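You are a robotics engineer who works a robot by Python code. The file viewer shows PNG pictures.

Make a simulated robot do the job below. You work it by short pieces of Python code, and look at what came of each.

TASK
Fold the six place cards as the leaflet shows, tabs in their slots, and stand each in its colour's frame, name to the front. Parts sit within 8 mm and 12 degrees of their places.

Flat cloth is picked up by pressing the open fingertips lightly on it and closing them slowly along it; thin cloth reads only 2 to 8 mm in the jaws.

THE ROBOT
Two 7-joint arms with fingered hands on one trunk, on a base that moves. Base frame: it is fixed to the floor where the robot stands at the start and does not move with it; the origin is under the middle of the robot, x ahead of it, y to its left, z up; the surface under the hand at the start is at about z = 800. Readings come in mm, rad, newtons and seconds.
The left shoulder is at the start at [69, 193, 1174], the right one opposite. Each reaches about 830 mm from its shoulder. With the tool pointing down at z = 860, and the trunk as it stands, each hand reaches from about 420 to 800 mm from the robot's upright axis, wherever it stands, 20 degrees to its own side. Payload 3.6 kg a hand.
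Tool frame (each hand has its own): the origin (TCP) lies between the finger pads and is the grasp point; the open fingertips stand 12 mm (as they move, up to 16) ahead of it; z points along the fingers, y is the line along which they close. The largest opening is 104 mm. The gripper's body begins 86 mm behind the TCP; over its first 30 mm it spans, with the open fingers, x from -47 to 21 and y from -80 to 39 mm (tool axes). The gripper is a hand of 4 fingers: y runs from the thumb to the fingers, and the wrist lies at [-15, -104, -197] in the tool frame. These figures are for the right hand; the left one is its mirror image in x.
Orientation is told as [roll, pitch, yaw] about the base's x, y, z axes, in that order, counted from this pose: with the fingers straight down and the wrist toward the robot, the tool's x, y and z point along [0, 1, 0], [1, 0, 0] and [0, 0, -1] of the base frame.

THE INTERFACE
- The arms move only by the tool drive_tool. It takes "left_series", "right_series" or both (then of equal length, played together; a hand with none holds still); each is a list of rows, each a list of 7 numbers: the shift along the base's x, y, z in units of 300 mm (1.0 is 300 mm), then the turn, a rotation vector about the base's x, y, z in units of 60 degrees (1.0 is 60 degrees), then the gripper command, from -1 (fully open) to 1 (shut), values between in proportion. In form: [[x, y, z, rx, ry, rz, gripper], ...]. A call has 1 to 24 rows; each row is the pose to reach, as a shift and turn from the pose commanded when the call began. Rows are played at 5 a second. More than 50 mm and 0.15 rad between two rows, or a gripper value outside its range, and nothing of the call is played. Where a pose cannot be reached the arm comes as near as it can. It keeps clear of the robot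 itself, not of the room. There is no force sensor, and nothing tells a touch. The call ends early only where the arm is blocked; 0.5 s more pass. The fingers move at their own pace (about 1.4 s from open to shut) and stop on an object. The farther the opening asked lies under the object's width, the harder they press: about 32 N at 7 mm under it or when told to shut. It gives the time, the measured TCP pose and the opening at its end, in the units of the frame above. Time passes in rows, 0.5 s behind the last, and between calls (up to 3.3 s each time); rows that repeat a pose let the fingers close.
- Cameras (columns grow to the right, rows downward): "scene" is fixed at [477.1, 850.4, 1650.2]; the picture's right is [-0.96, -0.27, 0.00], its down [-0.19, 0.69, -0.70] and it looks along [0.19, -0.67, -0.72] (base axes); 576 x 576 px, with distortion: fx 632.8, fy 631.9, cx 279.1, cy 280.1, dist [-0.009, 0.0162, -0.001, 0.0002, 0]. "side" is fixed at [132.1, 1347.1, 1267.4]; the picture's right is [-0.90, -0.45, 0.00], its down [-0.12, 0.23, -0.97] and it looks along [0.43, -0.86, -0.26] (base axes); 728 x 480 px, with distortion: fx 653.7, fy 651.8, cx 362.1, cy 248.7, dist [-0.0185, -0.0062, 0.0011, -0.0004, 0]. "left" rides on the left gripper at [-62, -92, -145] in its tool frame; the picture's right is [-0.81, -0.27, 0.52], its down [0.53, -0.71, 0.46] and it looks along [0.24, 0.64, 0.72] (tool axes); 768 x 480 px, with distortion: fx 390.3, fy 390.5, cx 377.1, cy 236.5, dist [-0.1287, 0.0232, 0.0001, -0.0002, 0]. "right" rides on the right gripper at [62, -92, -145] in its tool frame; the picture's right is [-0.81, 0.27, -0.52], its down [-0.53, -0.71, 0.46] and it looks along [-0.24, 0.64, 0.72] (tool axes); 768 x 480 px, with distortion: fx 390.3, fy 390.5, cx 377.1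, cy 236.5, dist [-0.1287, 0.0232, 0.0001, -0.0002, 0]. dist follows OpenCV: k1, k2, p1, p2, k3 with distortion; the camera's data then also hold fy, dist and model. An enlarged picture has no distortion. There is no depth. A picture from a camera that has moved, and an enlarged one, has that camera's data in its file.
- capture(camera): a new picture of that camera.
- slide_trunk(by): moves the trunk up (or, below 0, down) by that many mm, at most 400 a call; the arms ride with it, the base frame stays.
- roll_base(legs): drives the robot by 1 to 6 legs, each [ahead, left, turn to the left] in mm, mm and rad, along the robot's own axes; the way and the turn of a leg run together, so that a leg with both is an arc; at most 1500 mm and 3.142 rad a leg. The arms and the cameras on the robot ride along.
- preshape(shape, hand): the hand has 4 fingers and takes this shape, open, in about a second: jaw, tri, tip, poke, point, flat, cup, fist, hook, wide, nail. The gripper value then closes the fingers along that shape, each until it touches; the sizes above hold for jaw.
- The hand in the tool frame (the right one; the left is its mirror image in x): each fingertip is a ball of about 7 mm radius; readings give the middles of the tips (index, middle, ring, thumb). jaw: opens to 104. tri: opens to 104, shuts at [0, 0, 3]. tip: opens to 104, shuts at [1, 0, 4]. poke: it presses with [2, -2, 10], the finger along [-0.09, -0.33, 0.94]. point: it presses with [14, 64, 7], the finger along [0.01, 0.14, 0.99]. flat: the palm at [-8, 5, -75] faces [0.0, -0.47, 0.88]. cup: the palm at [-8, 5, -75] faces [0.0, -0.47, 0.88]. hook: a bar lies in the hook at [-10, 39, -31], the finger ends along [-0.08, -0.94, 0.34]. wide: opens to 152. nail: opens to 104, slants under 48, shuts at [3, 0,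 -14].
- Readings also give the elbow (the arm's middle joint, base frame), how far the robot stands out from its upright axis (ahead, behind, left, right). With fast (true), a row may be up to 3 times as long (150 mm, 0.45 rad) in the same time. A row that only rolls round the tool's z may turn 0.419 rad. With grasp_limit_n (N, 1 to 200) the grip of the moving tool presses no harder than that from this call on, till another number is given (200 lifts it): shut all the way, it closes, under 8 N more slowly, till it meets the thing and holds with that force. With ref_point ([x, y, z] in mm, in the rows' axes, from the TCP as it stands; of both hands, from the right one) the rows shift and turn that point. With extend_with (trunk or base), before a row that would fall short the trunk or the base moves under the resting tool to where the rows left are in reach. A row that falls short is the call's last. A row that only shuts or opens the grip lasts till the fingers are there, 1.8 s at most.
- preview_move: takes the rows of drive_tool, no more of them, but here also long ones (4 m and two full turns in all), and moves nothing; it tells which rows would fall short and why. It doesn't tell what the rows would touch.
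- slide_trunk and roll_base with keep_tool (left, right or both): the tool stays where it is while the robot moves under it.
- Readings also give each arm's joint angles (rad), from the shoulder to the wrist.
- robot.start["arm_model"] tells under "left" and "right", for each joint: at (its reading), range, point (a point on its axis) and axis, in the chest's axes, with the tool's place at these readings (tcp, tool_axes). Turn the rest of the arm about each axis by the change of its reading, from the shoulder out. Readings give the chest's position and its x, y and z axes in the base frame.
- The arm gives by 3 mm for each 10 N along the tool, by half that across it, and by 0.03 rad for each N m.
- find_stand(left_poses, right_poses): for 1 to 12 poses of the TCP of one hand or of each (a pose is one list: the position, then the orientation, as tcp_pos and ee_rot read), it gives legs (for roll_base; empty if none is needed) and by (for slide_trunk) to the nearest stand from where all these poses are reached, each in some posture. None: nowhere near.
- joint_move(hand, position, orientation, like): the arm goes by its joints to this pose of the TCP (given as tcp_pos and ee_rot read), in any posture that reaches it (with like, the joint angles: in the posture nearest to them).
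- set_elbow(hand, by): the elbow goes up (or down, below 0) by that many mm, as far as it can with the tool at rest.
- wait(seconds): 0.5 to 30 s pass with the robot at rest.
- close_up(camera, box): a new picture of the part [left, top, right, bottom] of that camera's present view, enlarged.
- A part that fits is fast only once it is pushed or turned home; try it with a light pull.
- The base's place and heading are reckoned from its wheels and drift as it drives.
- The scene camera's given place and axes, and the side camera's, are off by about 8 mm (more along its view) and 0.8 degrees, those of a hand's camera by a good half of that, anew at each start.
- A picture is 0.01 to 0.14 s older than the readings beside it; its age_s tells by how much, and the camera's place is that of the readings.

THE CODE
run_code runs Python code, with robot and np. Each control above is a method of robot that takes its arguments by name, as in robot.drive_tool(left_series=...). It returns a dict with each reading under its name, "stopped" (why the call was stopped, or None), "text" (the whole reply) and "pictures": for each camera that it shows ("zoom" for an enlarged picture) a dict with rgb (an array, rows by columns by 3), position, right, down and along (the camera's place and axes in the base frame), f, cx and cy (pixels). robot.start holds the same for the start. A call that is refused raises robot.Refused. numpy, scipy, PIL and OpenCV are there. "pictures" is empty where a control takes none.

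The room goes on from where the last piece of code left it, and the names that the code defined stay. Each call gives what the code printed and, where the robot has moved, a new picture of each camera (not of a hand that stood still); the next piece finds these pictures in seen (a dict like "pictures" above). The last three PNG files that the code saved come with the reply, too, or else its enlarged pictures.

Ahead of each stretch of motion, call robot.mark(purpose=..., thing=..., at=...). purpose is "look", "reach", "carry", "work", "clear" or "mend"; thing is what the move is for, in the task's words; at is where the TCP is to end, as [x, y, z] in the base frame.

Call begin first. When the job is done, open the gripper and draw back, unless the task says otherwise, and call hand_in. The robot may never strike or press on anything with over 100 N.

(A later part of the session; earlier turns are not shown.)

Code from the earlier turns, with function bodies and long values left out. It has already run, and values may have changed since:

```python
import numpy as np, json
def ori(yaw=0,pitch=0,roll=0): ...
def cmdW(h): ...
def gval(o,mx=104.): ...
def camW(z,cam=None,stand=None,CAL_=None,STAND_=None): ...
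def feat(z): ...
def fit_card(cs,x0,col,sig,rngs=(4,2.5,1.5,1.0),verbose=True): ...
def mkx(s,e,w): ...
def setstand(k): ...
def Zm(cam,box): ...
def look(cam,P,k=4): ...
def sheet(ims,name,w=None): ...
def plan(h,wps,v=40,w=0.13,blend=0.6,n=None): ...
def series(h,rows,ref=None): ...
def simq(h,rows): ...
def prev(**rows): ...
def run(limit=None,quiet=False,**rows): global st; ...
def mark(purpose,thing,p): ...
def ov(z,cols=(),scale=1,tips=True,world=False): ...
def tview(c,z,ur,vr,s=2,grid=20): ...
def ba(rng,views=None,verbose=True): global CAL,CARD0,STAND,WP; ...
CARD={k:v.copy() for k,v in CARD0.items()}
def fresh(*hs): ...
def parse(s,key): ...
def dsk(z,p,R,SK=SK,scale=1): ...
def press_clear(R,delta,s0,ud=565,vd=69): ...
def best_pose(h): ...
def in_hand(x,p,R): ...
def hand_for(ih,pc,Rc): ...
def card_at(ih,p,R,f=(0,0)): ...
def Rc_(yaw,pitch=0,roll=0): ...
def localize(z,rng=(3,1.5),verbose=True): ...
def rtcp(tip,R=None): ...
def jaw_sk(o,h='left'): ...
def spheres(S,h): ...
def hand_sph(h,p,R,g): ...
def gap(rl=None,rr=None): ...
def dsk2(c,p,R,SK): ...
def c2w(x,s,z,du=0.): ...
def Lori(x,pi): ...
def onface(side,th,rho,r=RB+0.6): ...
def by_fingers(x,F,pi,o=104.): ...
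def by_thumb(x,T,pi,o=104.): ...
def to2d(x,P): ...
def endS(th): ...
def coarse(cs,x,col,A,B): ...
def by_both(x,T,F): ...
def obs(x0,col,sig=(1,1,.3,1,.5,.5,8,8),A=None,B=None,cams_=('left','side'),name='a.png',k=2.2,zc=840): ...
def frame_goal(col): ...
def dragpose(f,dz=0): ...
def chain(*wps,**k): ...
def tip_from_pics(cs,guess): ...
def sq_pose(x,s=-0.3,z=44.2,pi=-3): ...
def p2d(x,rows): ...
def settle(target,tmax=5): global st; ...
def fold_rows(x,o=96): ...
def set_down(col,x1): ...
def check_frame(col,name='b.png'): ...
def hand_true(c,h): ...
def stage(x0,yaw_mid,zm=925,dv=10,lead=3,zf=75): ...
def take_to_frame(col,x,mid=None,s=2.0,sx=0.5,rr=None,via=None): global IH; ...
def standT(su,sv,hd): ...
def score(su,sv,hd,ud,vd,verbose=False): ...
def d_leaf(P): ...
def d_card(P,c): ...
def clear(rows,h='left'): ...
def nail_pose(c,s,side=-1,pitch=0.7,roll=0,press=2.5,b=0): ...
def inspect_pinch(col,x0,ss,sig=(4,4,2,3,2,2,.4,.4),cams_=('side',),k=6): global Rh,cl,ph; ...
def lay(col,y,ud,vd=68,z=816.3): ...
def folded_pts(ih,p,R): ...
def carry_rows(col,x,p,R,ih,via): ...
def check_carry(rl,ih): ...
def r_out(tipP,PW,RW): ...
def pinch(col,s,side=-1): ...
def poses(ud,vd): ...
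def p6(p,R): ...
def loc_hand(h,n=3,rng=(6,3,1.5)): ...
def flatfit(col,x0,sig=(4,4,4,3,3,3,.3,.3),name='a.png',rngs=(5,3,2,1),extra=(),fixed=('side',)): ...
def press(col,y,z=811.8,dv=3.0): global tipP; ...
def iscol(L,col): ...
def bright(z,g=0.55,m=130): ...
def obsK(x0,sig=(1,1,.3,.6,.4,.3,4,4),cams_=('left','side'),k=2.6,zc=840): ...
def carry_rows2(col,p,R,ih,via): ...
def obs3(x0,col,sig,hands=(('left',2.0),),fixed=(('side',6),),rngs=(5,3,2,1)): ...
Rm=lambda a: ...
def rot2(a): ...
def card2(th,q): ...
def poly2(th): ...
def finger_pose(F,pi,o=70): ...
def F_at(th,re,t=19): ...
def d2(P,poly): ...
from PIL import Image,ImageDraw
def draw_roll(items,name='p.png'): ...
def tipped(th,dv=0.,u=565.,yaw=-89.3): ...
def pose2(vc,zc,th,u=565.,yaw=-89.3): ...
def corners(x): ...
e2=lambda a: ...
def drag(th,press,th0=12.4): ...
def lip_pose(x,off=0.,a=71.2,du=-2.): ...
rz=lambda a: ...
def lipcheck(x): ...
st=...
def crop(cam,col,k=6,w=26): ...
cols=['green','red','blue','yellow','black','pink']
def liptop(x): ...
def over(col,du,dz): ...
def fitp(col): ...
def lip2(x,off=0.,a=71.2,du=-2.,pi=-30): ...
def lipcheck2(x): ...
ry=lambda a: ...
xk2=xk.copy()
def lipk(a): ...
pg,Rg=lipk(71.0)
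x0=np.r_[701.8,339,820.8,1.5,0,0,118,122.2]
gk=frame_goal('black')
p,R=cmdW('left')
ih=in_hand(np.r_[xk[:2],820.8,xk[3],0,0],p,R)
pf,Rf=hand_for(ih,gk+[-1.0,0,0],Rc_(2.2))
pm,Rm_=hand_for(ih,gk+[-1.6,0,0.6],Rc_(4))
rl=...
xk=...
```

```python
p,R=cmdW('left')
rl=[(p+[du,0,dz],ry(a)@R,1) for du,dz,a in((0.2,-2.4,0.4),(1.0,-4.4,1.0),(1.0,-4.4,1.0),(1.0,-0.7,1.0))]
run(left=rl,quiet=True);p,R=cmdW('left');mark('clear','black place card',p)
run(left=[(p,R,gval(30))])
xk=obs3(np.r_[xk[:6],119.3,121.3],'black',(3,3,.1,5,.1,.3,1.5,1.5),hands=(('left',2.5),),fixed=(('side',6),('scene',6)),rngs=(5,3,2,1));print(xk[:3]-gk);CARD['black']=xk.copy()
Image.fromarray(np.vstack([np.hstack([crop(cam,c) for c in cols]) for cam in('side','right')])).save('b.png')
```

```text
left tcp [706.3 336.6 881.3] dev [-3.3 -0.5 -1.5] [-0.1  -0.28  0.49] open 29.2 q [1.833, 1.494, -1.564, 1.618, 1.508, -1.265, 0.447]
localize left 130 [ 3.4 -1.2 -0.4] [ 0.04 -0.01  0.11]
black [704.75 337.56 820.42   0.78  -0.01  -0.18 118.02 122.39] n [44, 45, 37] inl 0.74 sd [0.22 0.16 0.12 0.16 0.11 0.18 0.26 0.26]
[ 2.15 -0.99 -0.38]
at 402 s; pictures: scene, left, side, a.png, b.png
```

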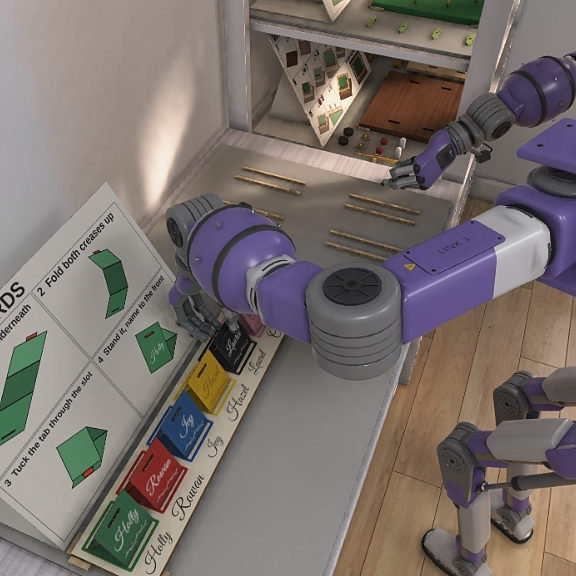

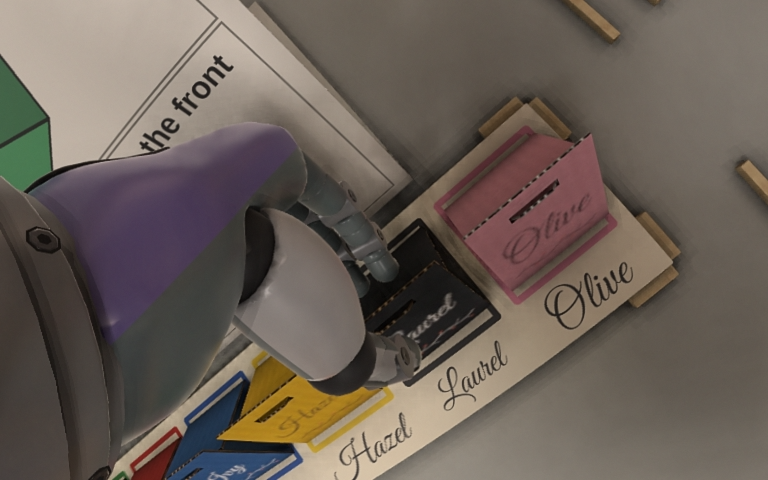

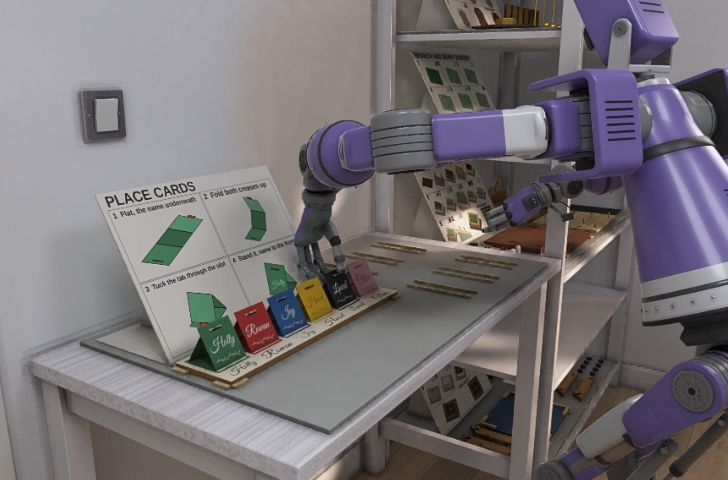

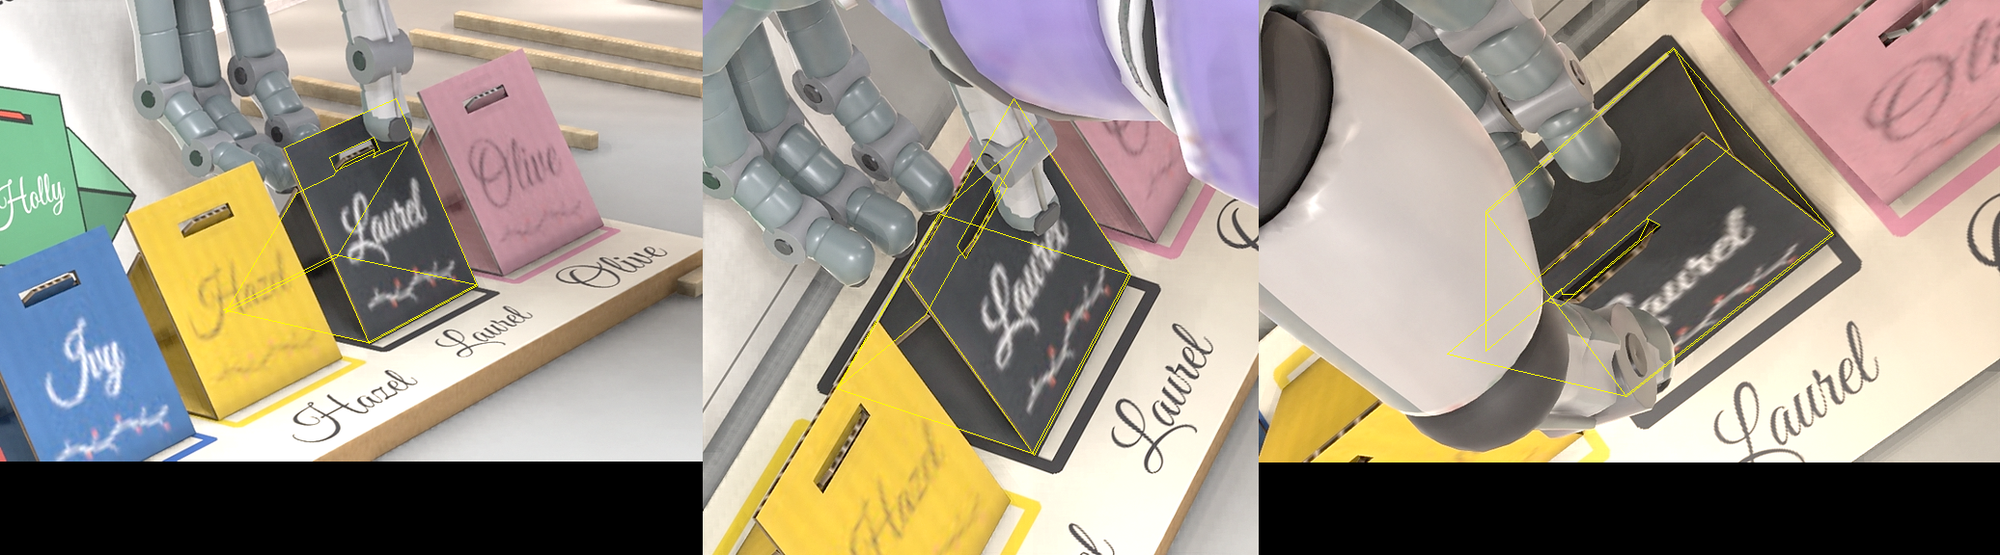

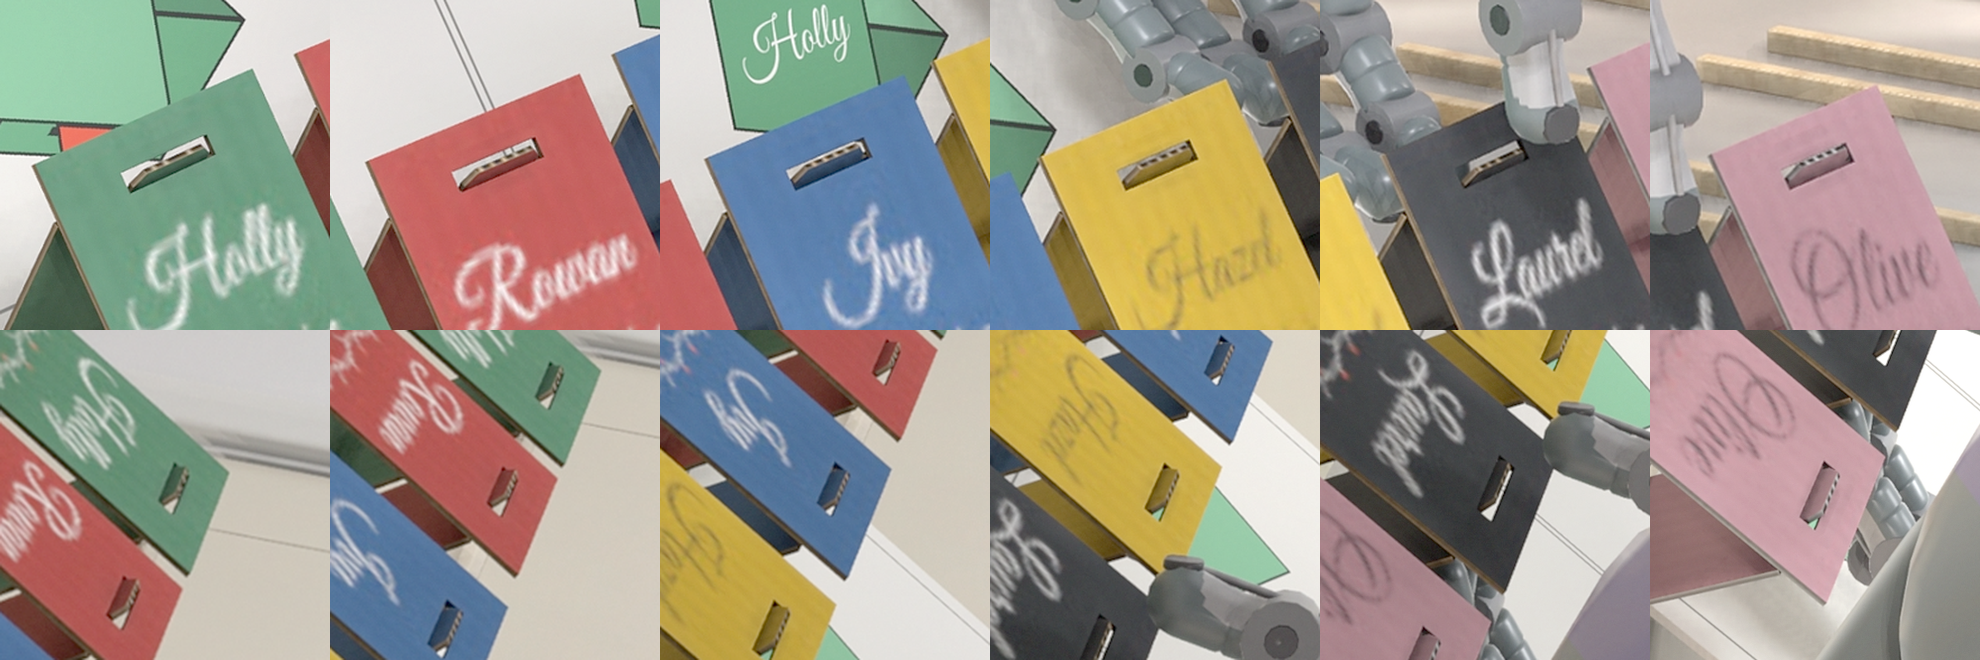

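```python
xk[2]=820.8;lipcheck2(xk)
l=localize(Zm('left',[0,0,768,480]));pt,Rt=hand_true(l,'left');p,R=cmdW('left')
OF=p-pt;pg=lip2(xk,0,72.8)[0];Rg=lip2(np.r_[xk[:3],-7.5,xk[4:]],0,72.8)[1];print(OF.round(1),(pg-p).round(1),((pg-p)@R).round(1))
mark('work','black place card (press the tuck home)',pg)
run(left=[(pg,Rg,gval(20)),(pg,Rg,gval(10)),(pg,Rg,gval(3)),(pg,Rg,gval(0)),(pg,Rg,gval(0))],limit=8)
xk=obs3(np.r_[xk[:6],118,122.2],'black',(3,3,.1,6,.1,.3,.7,.7),hands=(('left',2.5),),fixed=(('side',6),('scene',6)),rngs=(7,5,3,2,1));lipcheck2(xk)
```

```text
localize left 130 [ 3.3 -1.2 -0.4] [ 0.05 -0.01  0.11]
true-cmd [ 0.6 -1.8 -1.7] [-0.24 -0.56  0.27]
[-6.2, 22.0, 4.1] b -11.5 along 64.0 off slot panel 23.6 off tab face 16.7
[10.9, 21.8, 3.9] b 5.4 along 65.4 off slot panel 25.9 off tab face 19.0
[28.2, 21.7, 0.6] b 22.3 along 69.9 off slot panel 28.5 off tab face 24.2
[-0.1, -23.2, 3.6] b 1.0 along 67.5 off slot panel -20.2 off tab face -1.9
localize left 132 [ 3.3 -1.2 -0.4] [ 0.04 -0.02  0.11]
[-0.6  1.9  1.7] [-1.2  0.3  4. ] [ 0.1 -3.1 -2.8]
left tcp [706.5 338.3 886.4] dev [-1.9  0.9 -0.4] [0.29 0.25 0.33] open 0.8 q [1.834, 1.532, -1.557, 1.682, 1.461, -1.237, 0.508]
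localize left 143 [ 3.1 -0.9  0.5] [ 0.03 -0.07  0.09]
black [701.66 337.89 820.79   0.65   0.7    0.12 118.56 121.58] n [47, 43, 42] inl 0.64 sd [0.15 0.1  0.09 0.15 0.24 0.15 0.27 0.2 ]
localize left 143 [ 3.1 -0.9  0.5] [ 0.03 -0.08  0.09]
true-cmd [ 1.2 -1.6 -0.9] [ 0.14 -0.1   0.28]
[-5.5, 5.1, 4.1] b -7.7 along 70.6 off slot panel 5.9 off tab face 13.0
[10.6, 4.7, 3.5] b 8.2 along 72.3 off slot panel 7.4 off tab face 15.2
[27.3, 1.6, 1.0] b 25.0 along 75.8 off slot panel 6.3 off tab face 17.8
[0.1, -7.2, 1.9] b -0.8 along 72.9 off slot panel -5.7 off tab face 9.3
at 405 s; pictures: scene, left, side, a.png
```

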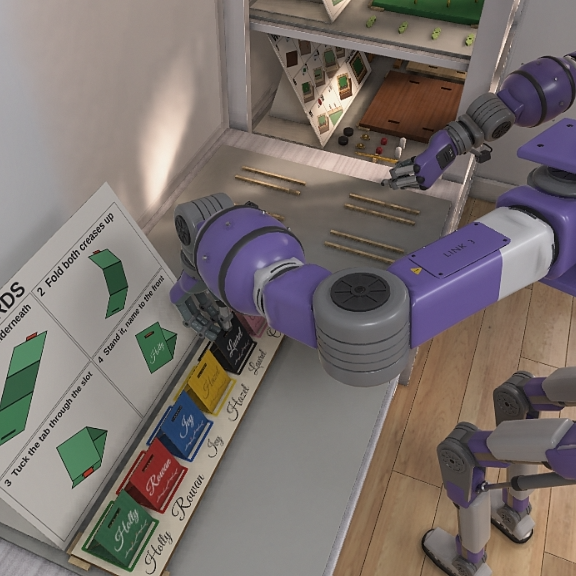

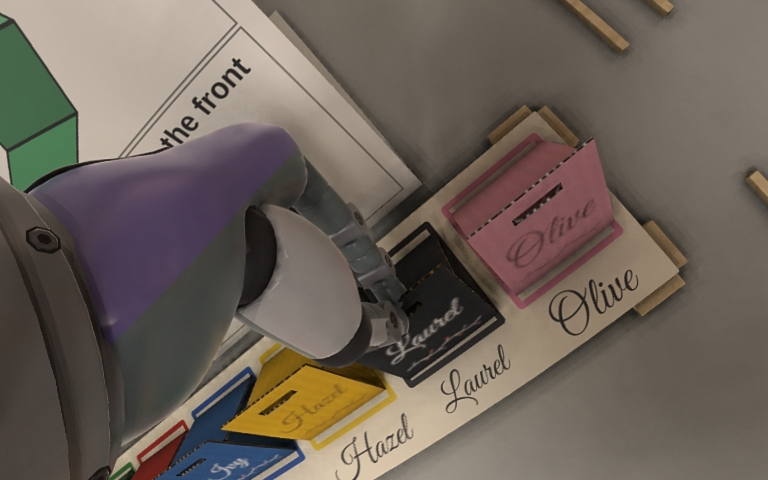

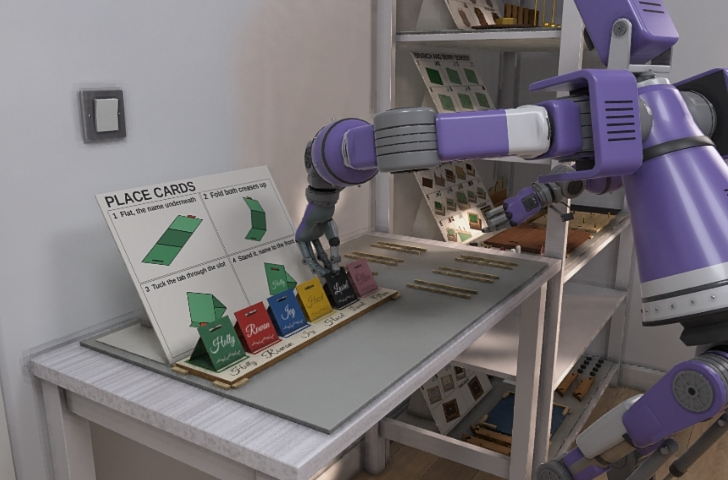

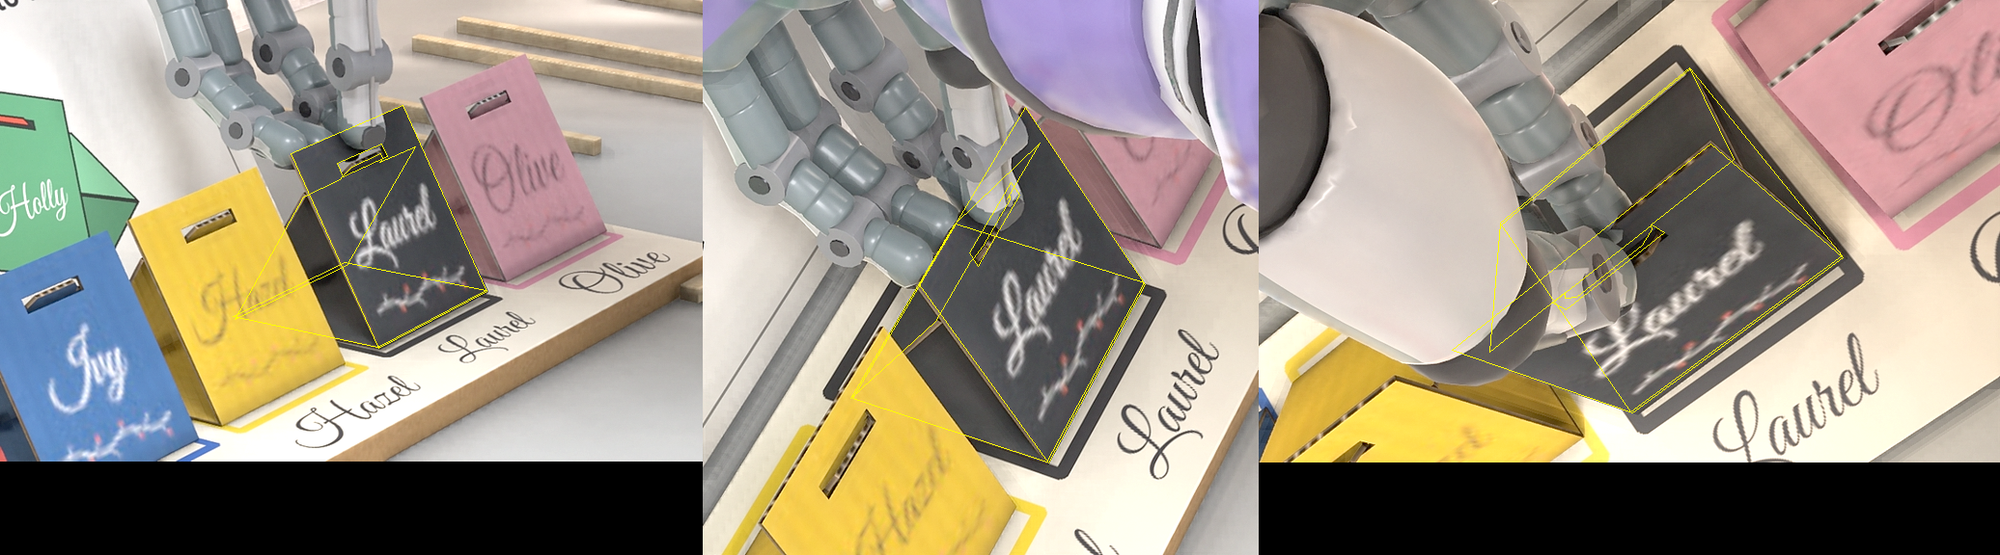

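```python
p,R=cmdW('left')
rl=[(p+[du,0,dz],ry(a)@R,1) for du,dz,a in((0.3,-2,0.4),(0.9,-4,1.0),(1.6,-5.6,1.6),(1.6,-5.6,1.6),(1.6,-2.6,1.6))]
run(left=rl)
xk=obs3(np.r_[xk[:2],820.8,xk[3],0,0,119.5,121.2],'black',(3,3,.1,6,.1,.3,1.5,1.5),hands=(('left',2.5),),fixed=(('side',6),('scene',6)),rngs=(5,3,2,1));lipcheck2(xk);print(xk[:3]-gk)
```

```text
left tcp [707.  339.5 883.7] dev [-3.   2.  -0.5] [ 0.31 -0.02  0.35] open 0.1 q [1.831, 1.513, -1.553, 1.649, 1.48, -1.253, 0.489]
localize left 142 [ 1.3 -0.8  0.1] [0.03 0.01 0.07]
black [701.82 337.99 820.6    0.88  -0.01  -0.01 119.76 121.04] n [48, 44, 43] inl 0.71 sd [0.11 0.08 0.1  0.11 0.1  0.1  0.18 0.17]
localize left 142 [ 1.3 -0.8  0.1] [0.03 0.01 0.07]
true-cmd [ 1.2 -1.1  0.2] [ 0.1  -0.4   0.31]
[-6.4, 5.4, 4.2] b -8.4 along 70.3 off slot panel 7.1 off tab face 13.4
[11.3, 3.7, 3.4] b 9.2 along 72.3 off slot panel 7.6 off tab face 15.4
[27.1, 0.1, -0.1] b 25.1 along 76.8 off slot panel 5.9 off tab face 18.5
[0.0, -8.6, 3.2] b -0.5 along 71.6 off slot panel -6.0 off tab face 8.2
[-0.78 -0.56 -0.2 ]
at 406 s; pictures: scene, side, a.png
```

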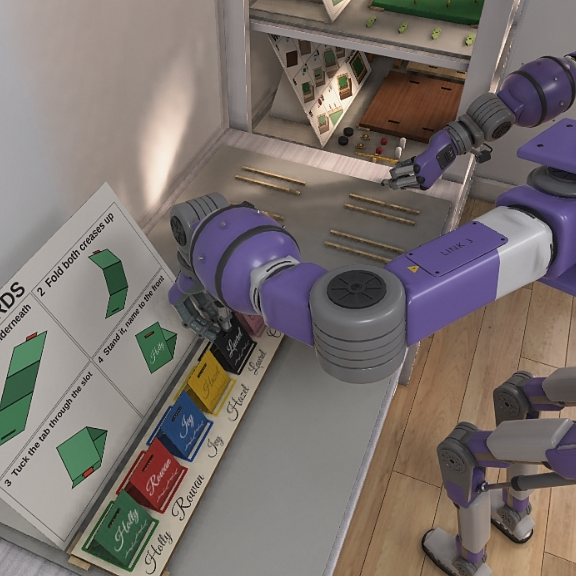

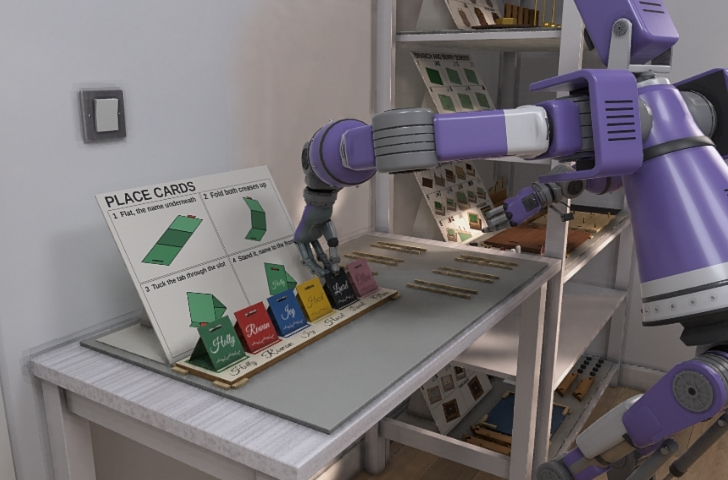

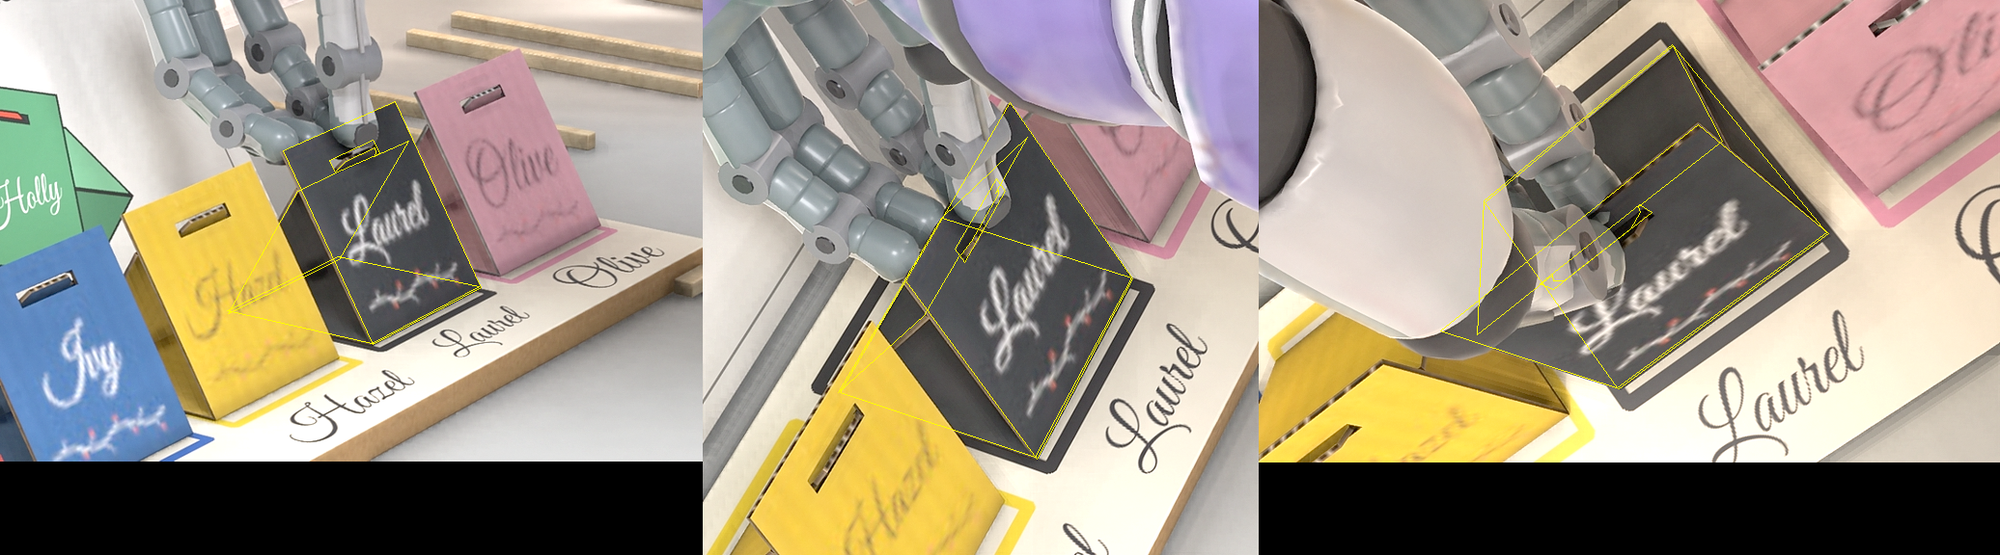

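```python
CARD['black']=xk.copy();p,R=cmdW('left');up=-R[:,2];pend=np.array([585,225,990.])
mark('clear','black place card',pend)
run(left=[(p,R,gval(32))],quiet=True);print(st['left_opening'])
if st['left_opening']<26: st=robot.wait(seconds=0.5);print(st['left_opening'])
back=plan('left',[(p+up*16,R,gval(34),14),(p+up*18+[-4,0,40],R,gval(44),30),(pend,ori(-38,-12),-1,40)])
print(clear(back),simq('left',back),min(gap(back)),robot.preview_move(left_series=series('left',back))['text'][:25])
assert min(c[0] for c in clear(back))>20 and min(c[1] for c in clear(back))>5
run(left=back)
for col in cols:
    zs=[look('side',frame_goal(col)+[0,0,25],5),look('scene',frame_goal(col)+[0,0,25],5)]
    CARD[col]=fit_card([camW(z) for z in zs],np.r_[frame_goal(col),0,0,0,120,121],col,(4,4,.2,3,.1,.2,2,2));print('   off',(CARD[col][:3]-frame_goal(col)).round(1))
Image.fromarray(np.vstack([np.hstack([crop(cam,c) for c in cols]) for cam in('side','scene','right')])).save('a.png')
sheet([bright(camW(look('side',frame_goal('blue')+[0,-25,25],3)),0.85,170),bright(camW(look('scene',frame_goal('blue')+[0,-55,25],1.8)),0.85,170)],'b.png',2000)
```

```text
32.6
[(29, 13), (30, 18), (38, 27), (55, 38), (79, 42), (103, 51), (127, 67), (155, 84), (182, 101), (189, 105)] sim left: err 0.0 margin (np.float64(0.08), 4) q [ 1.96  1.76 -1.37  2.43  1.46 -1.24  0.5 ] elbow [ 398.  522. 1185.] 254 every row is in reach
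lef
left tcp [580.7 225.7 988.9] dev [-4.3  0.7 -1.1] [-0.24 -0.13  0.39] open 97.6 q [2.004, 1.777, -1.408, 2.447, 1.459, -1.246, 0.501]
green [703.15 665.66 820.61   1.18   0.01  -0.04 119.21 121.19] n [66, 63] inl 0.93 sd [0.14 0.06 0.09 0.09 0.09 0.09 0.18 0.14]
   off [ 0.6 -0.7 -0.2]
red [701.89 584.51 820.59  -1.11   0.    -0.1  119.42 121.25] n [53, 58] inl 0.94 sd [0.2  0.11 0.13 0.11 0.1  0.11 0.23 0.18]
   off [-0.7  0.1 -0.2]
blue [703.72 501.87 820.7   -0.39   0.01  -0.09 118.92 120.54] n [51, 56] inl 0.9 sd [0.23 0.14 0.14 0.13 0.1  0.14 0.25 0.22]
   off [ 1.1 -0.6 -0.1]
yellow [703.97 421.2  820.65  -0.28  -0.    -0.07 119.75 120.65] n [51, 53] inl 0.93 sd [0.2  0.15 0.14 0.11 0.1  0.13 0.22 0.17]
   off [ 1.4  0.7 -0.1]
black [702.46 338.01 820.7   -0.08  -0.    -0.38 119.95 121.28] n [52, 55] inl 0.78 sd [0.23 0.21 0.13 0.17 0.1  0.19 0.26 0.17]
   off [-0.1 -0.5 -0.1]
pink [703.38 255.01 820.81  -0.19   0.01   0.01 119.94 120.75] n [51, 41] inl 0.95 sd [0.2  0.19 0.13 0.12 0.1  0.14 0.21 0.33]
   off [ 0.8 -1.6  0. ]
at 410 s; pictures: scene, left, side, a.png, b.png
```

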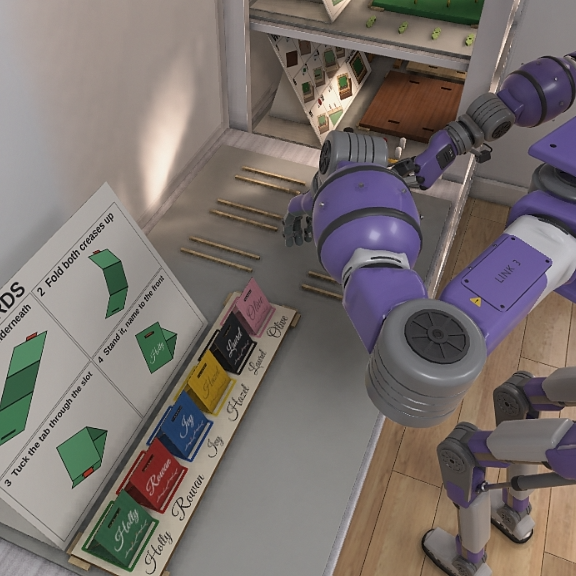

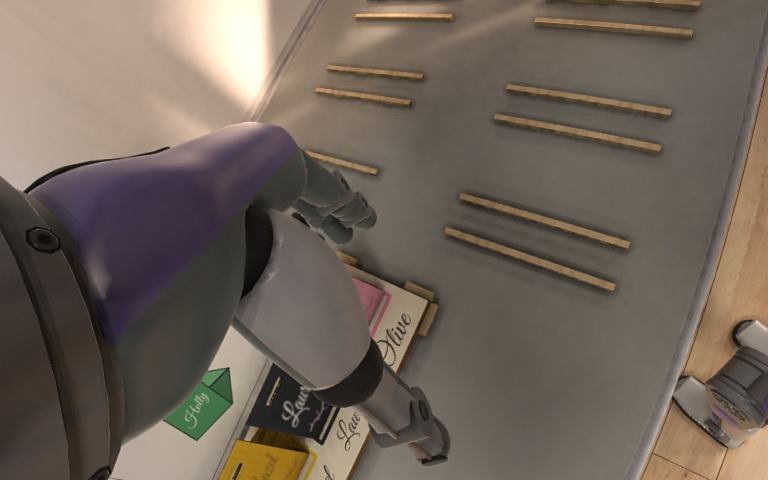

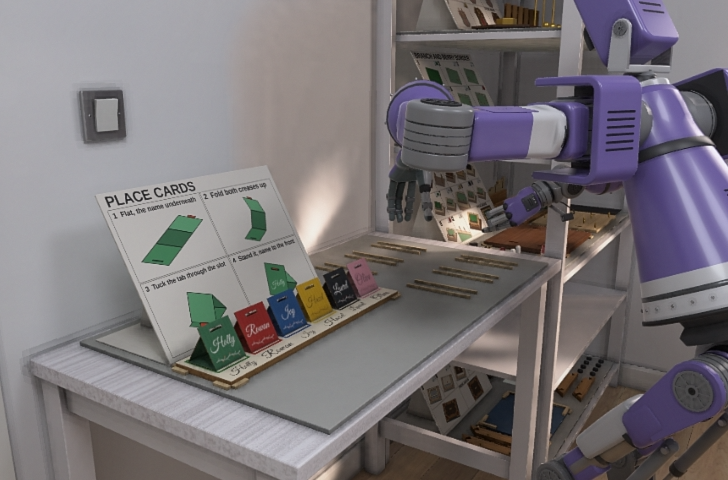

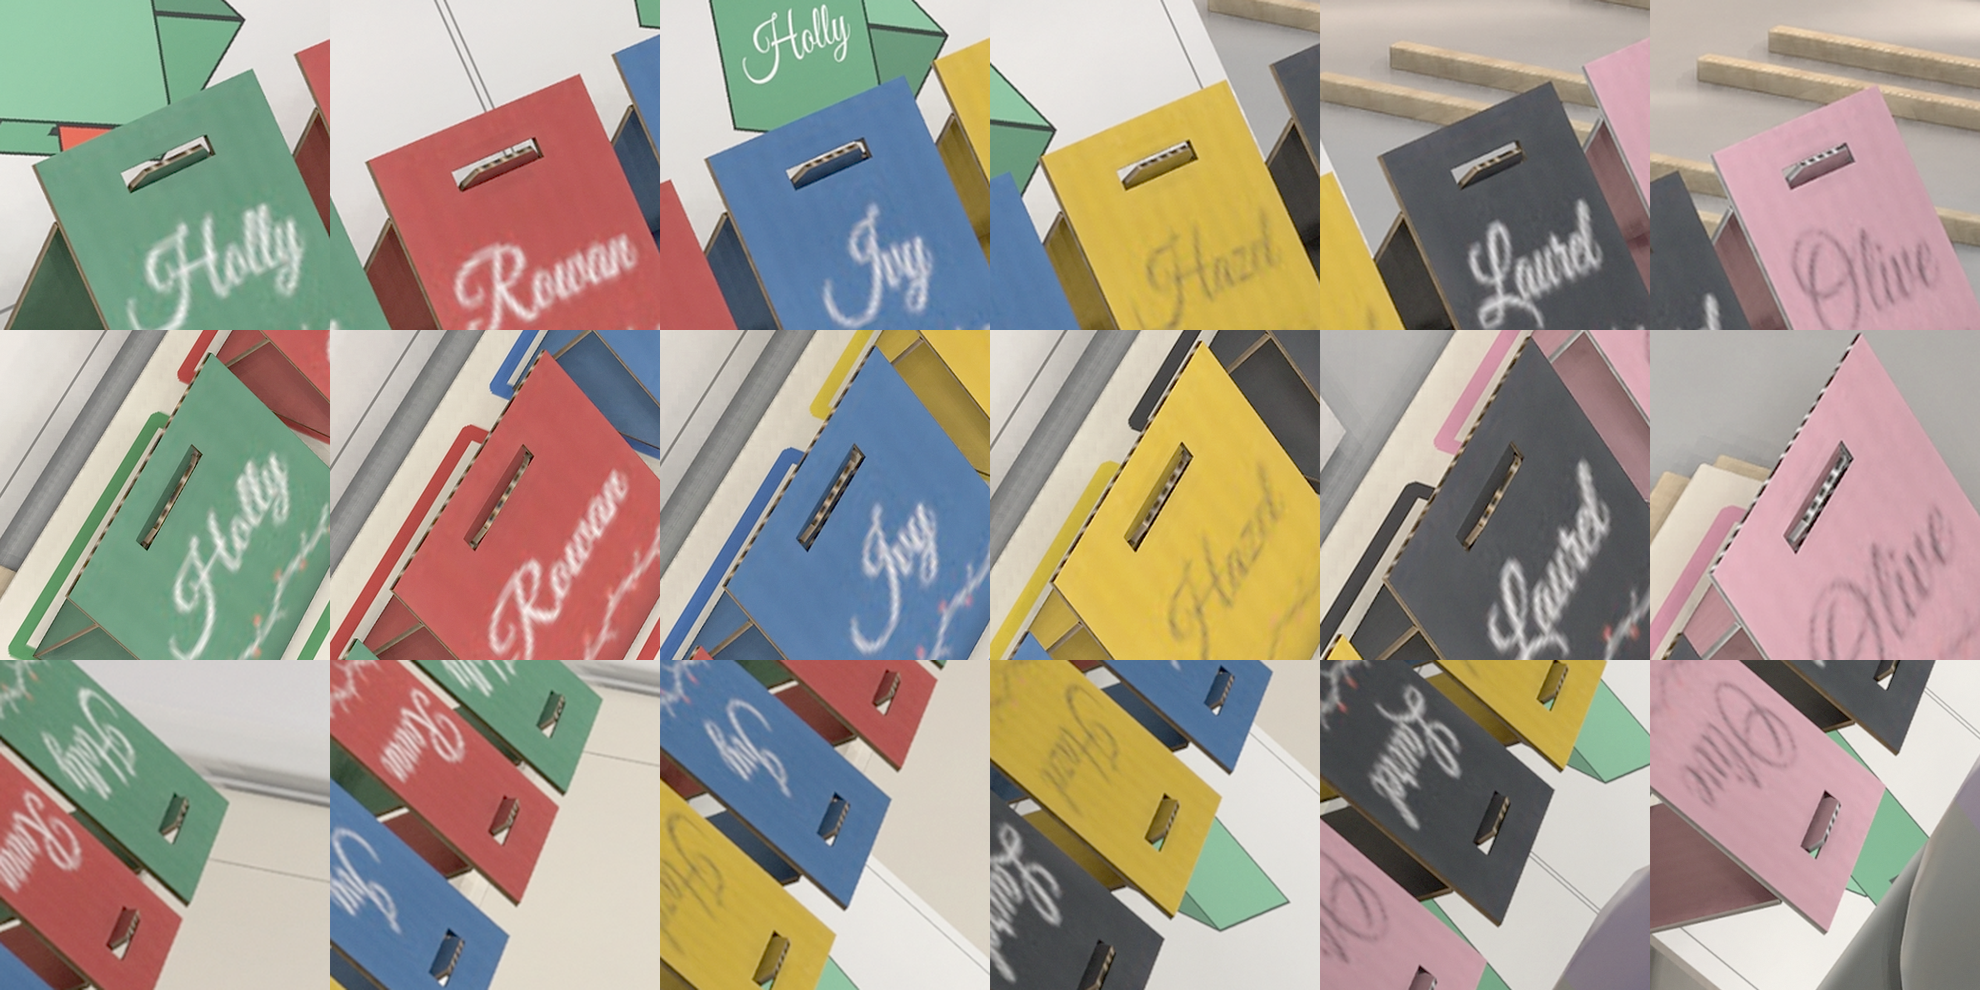

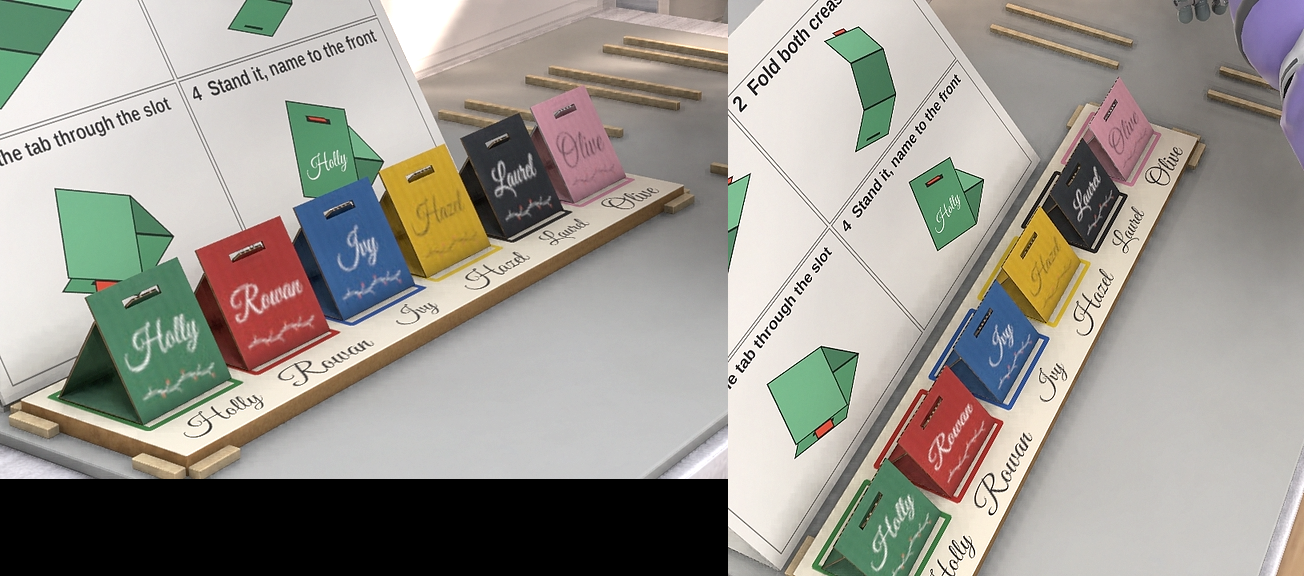

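Request:
hand_in()

```text
Handed in.
```

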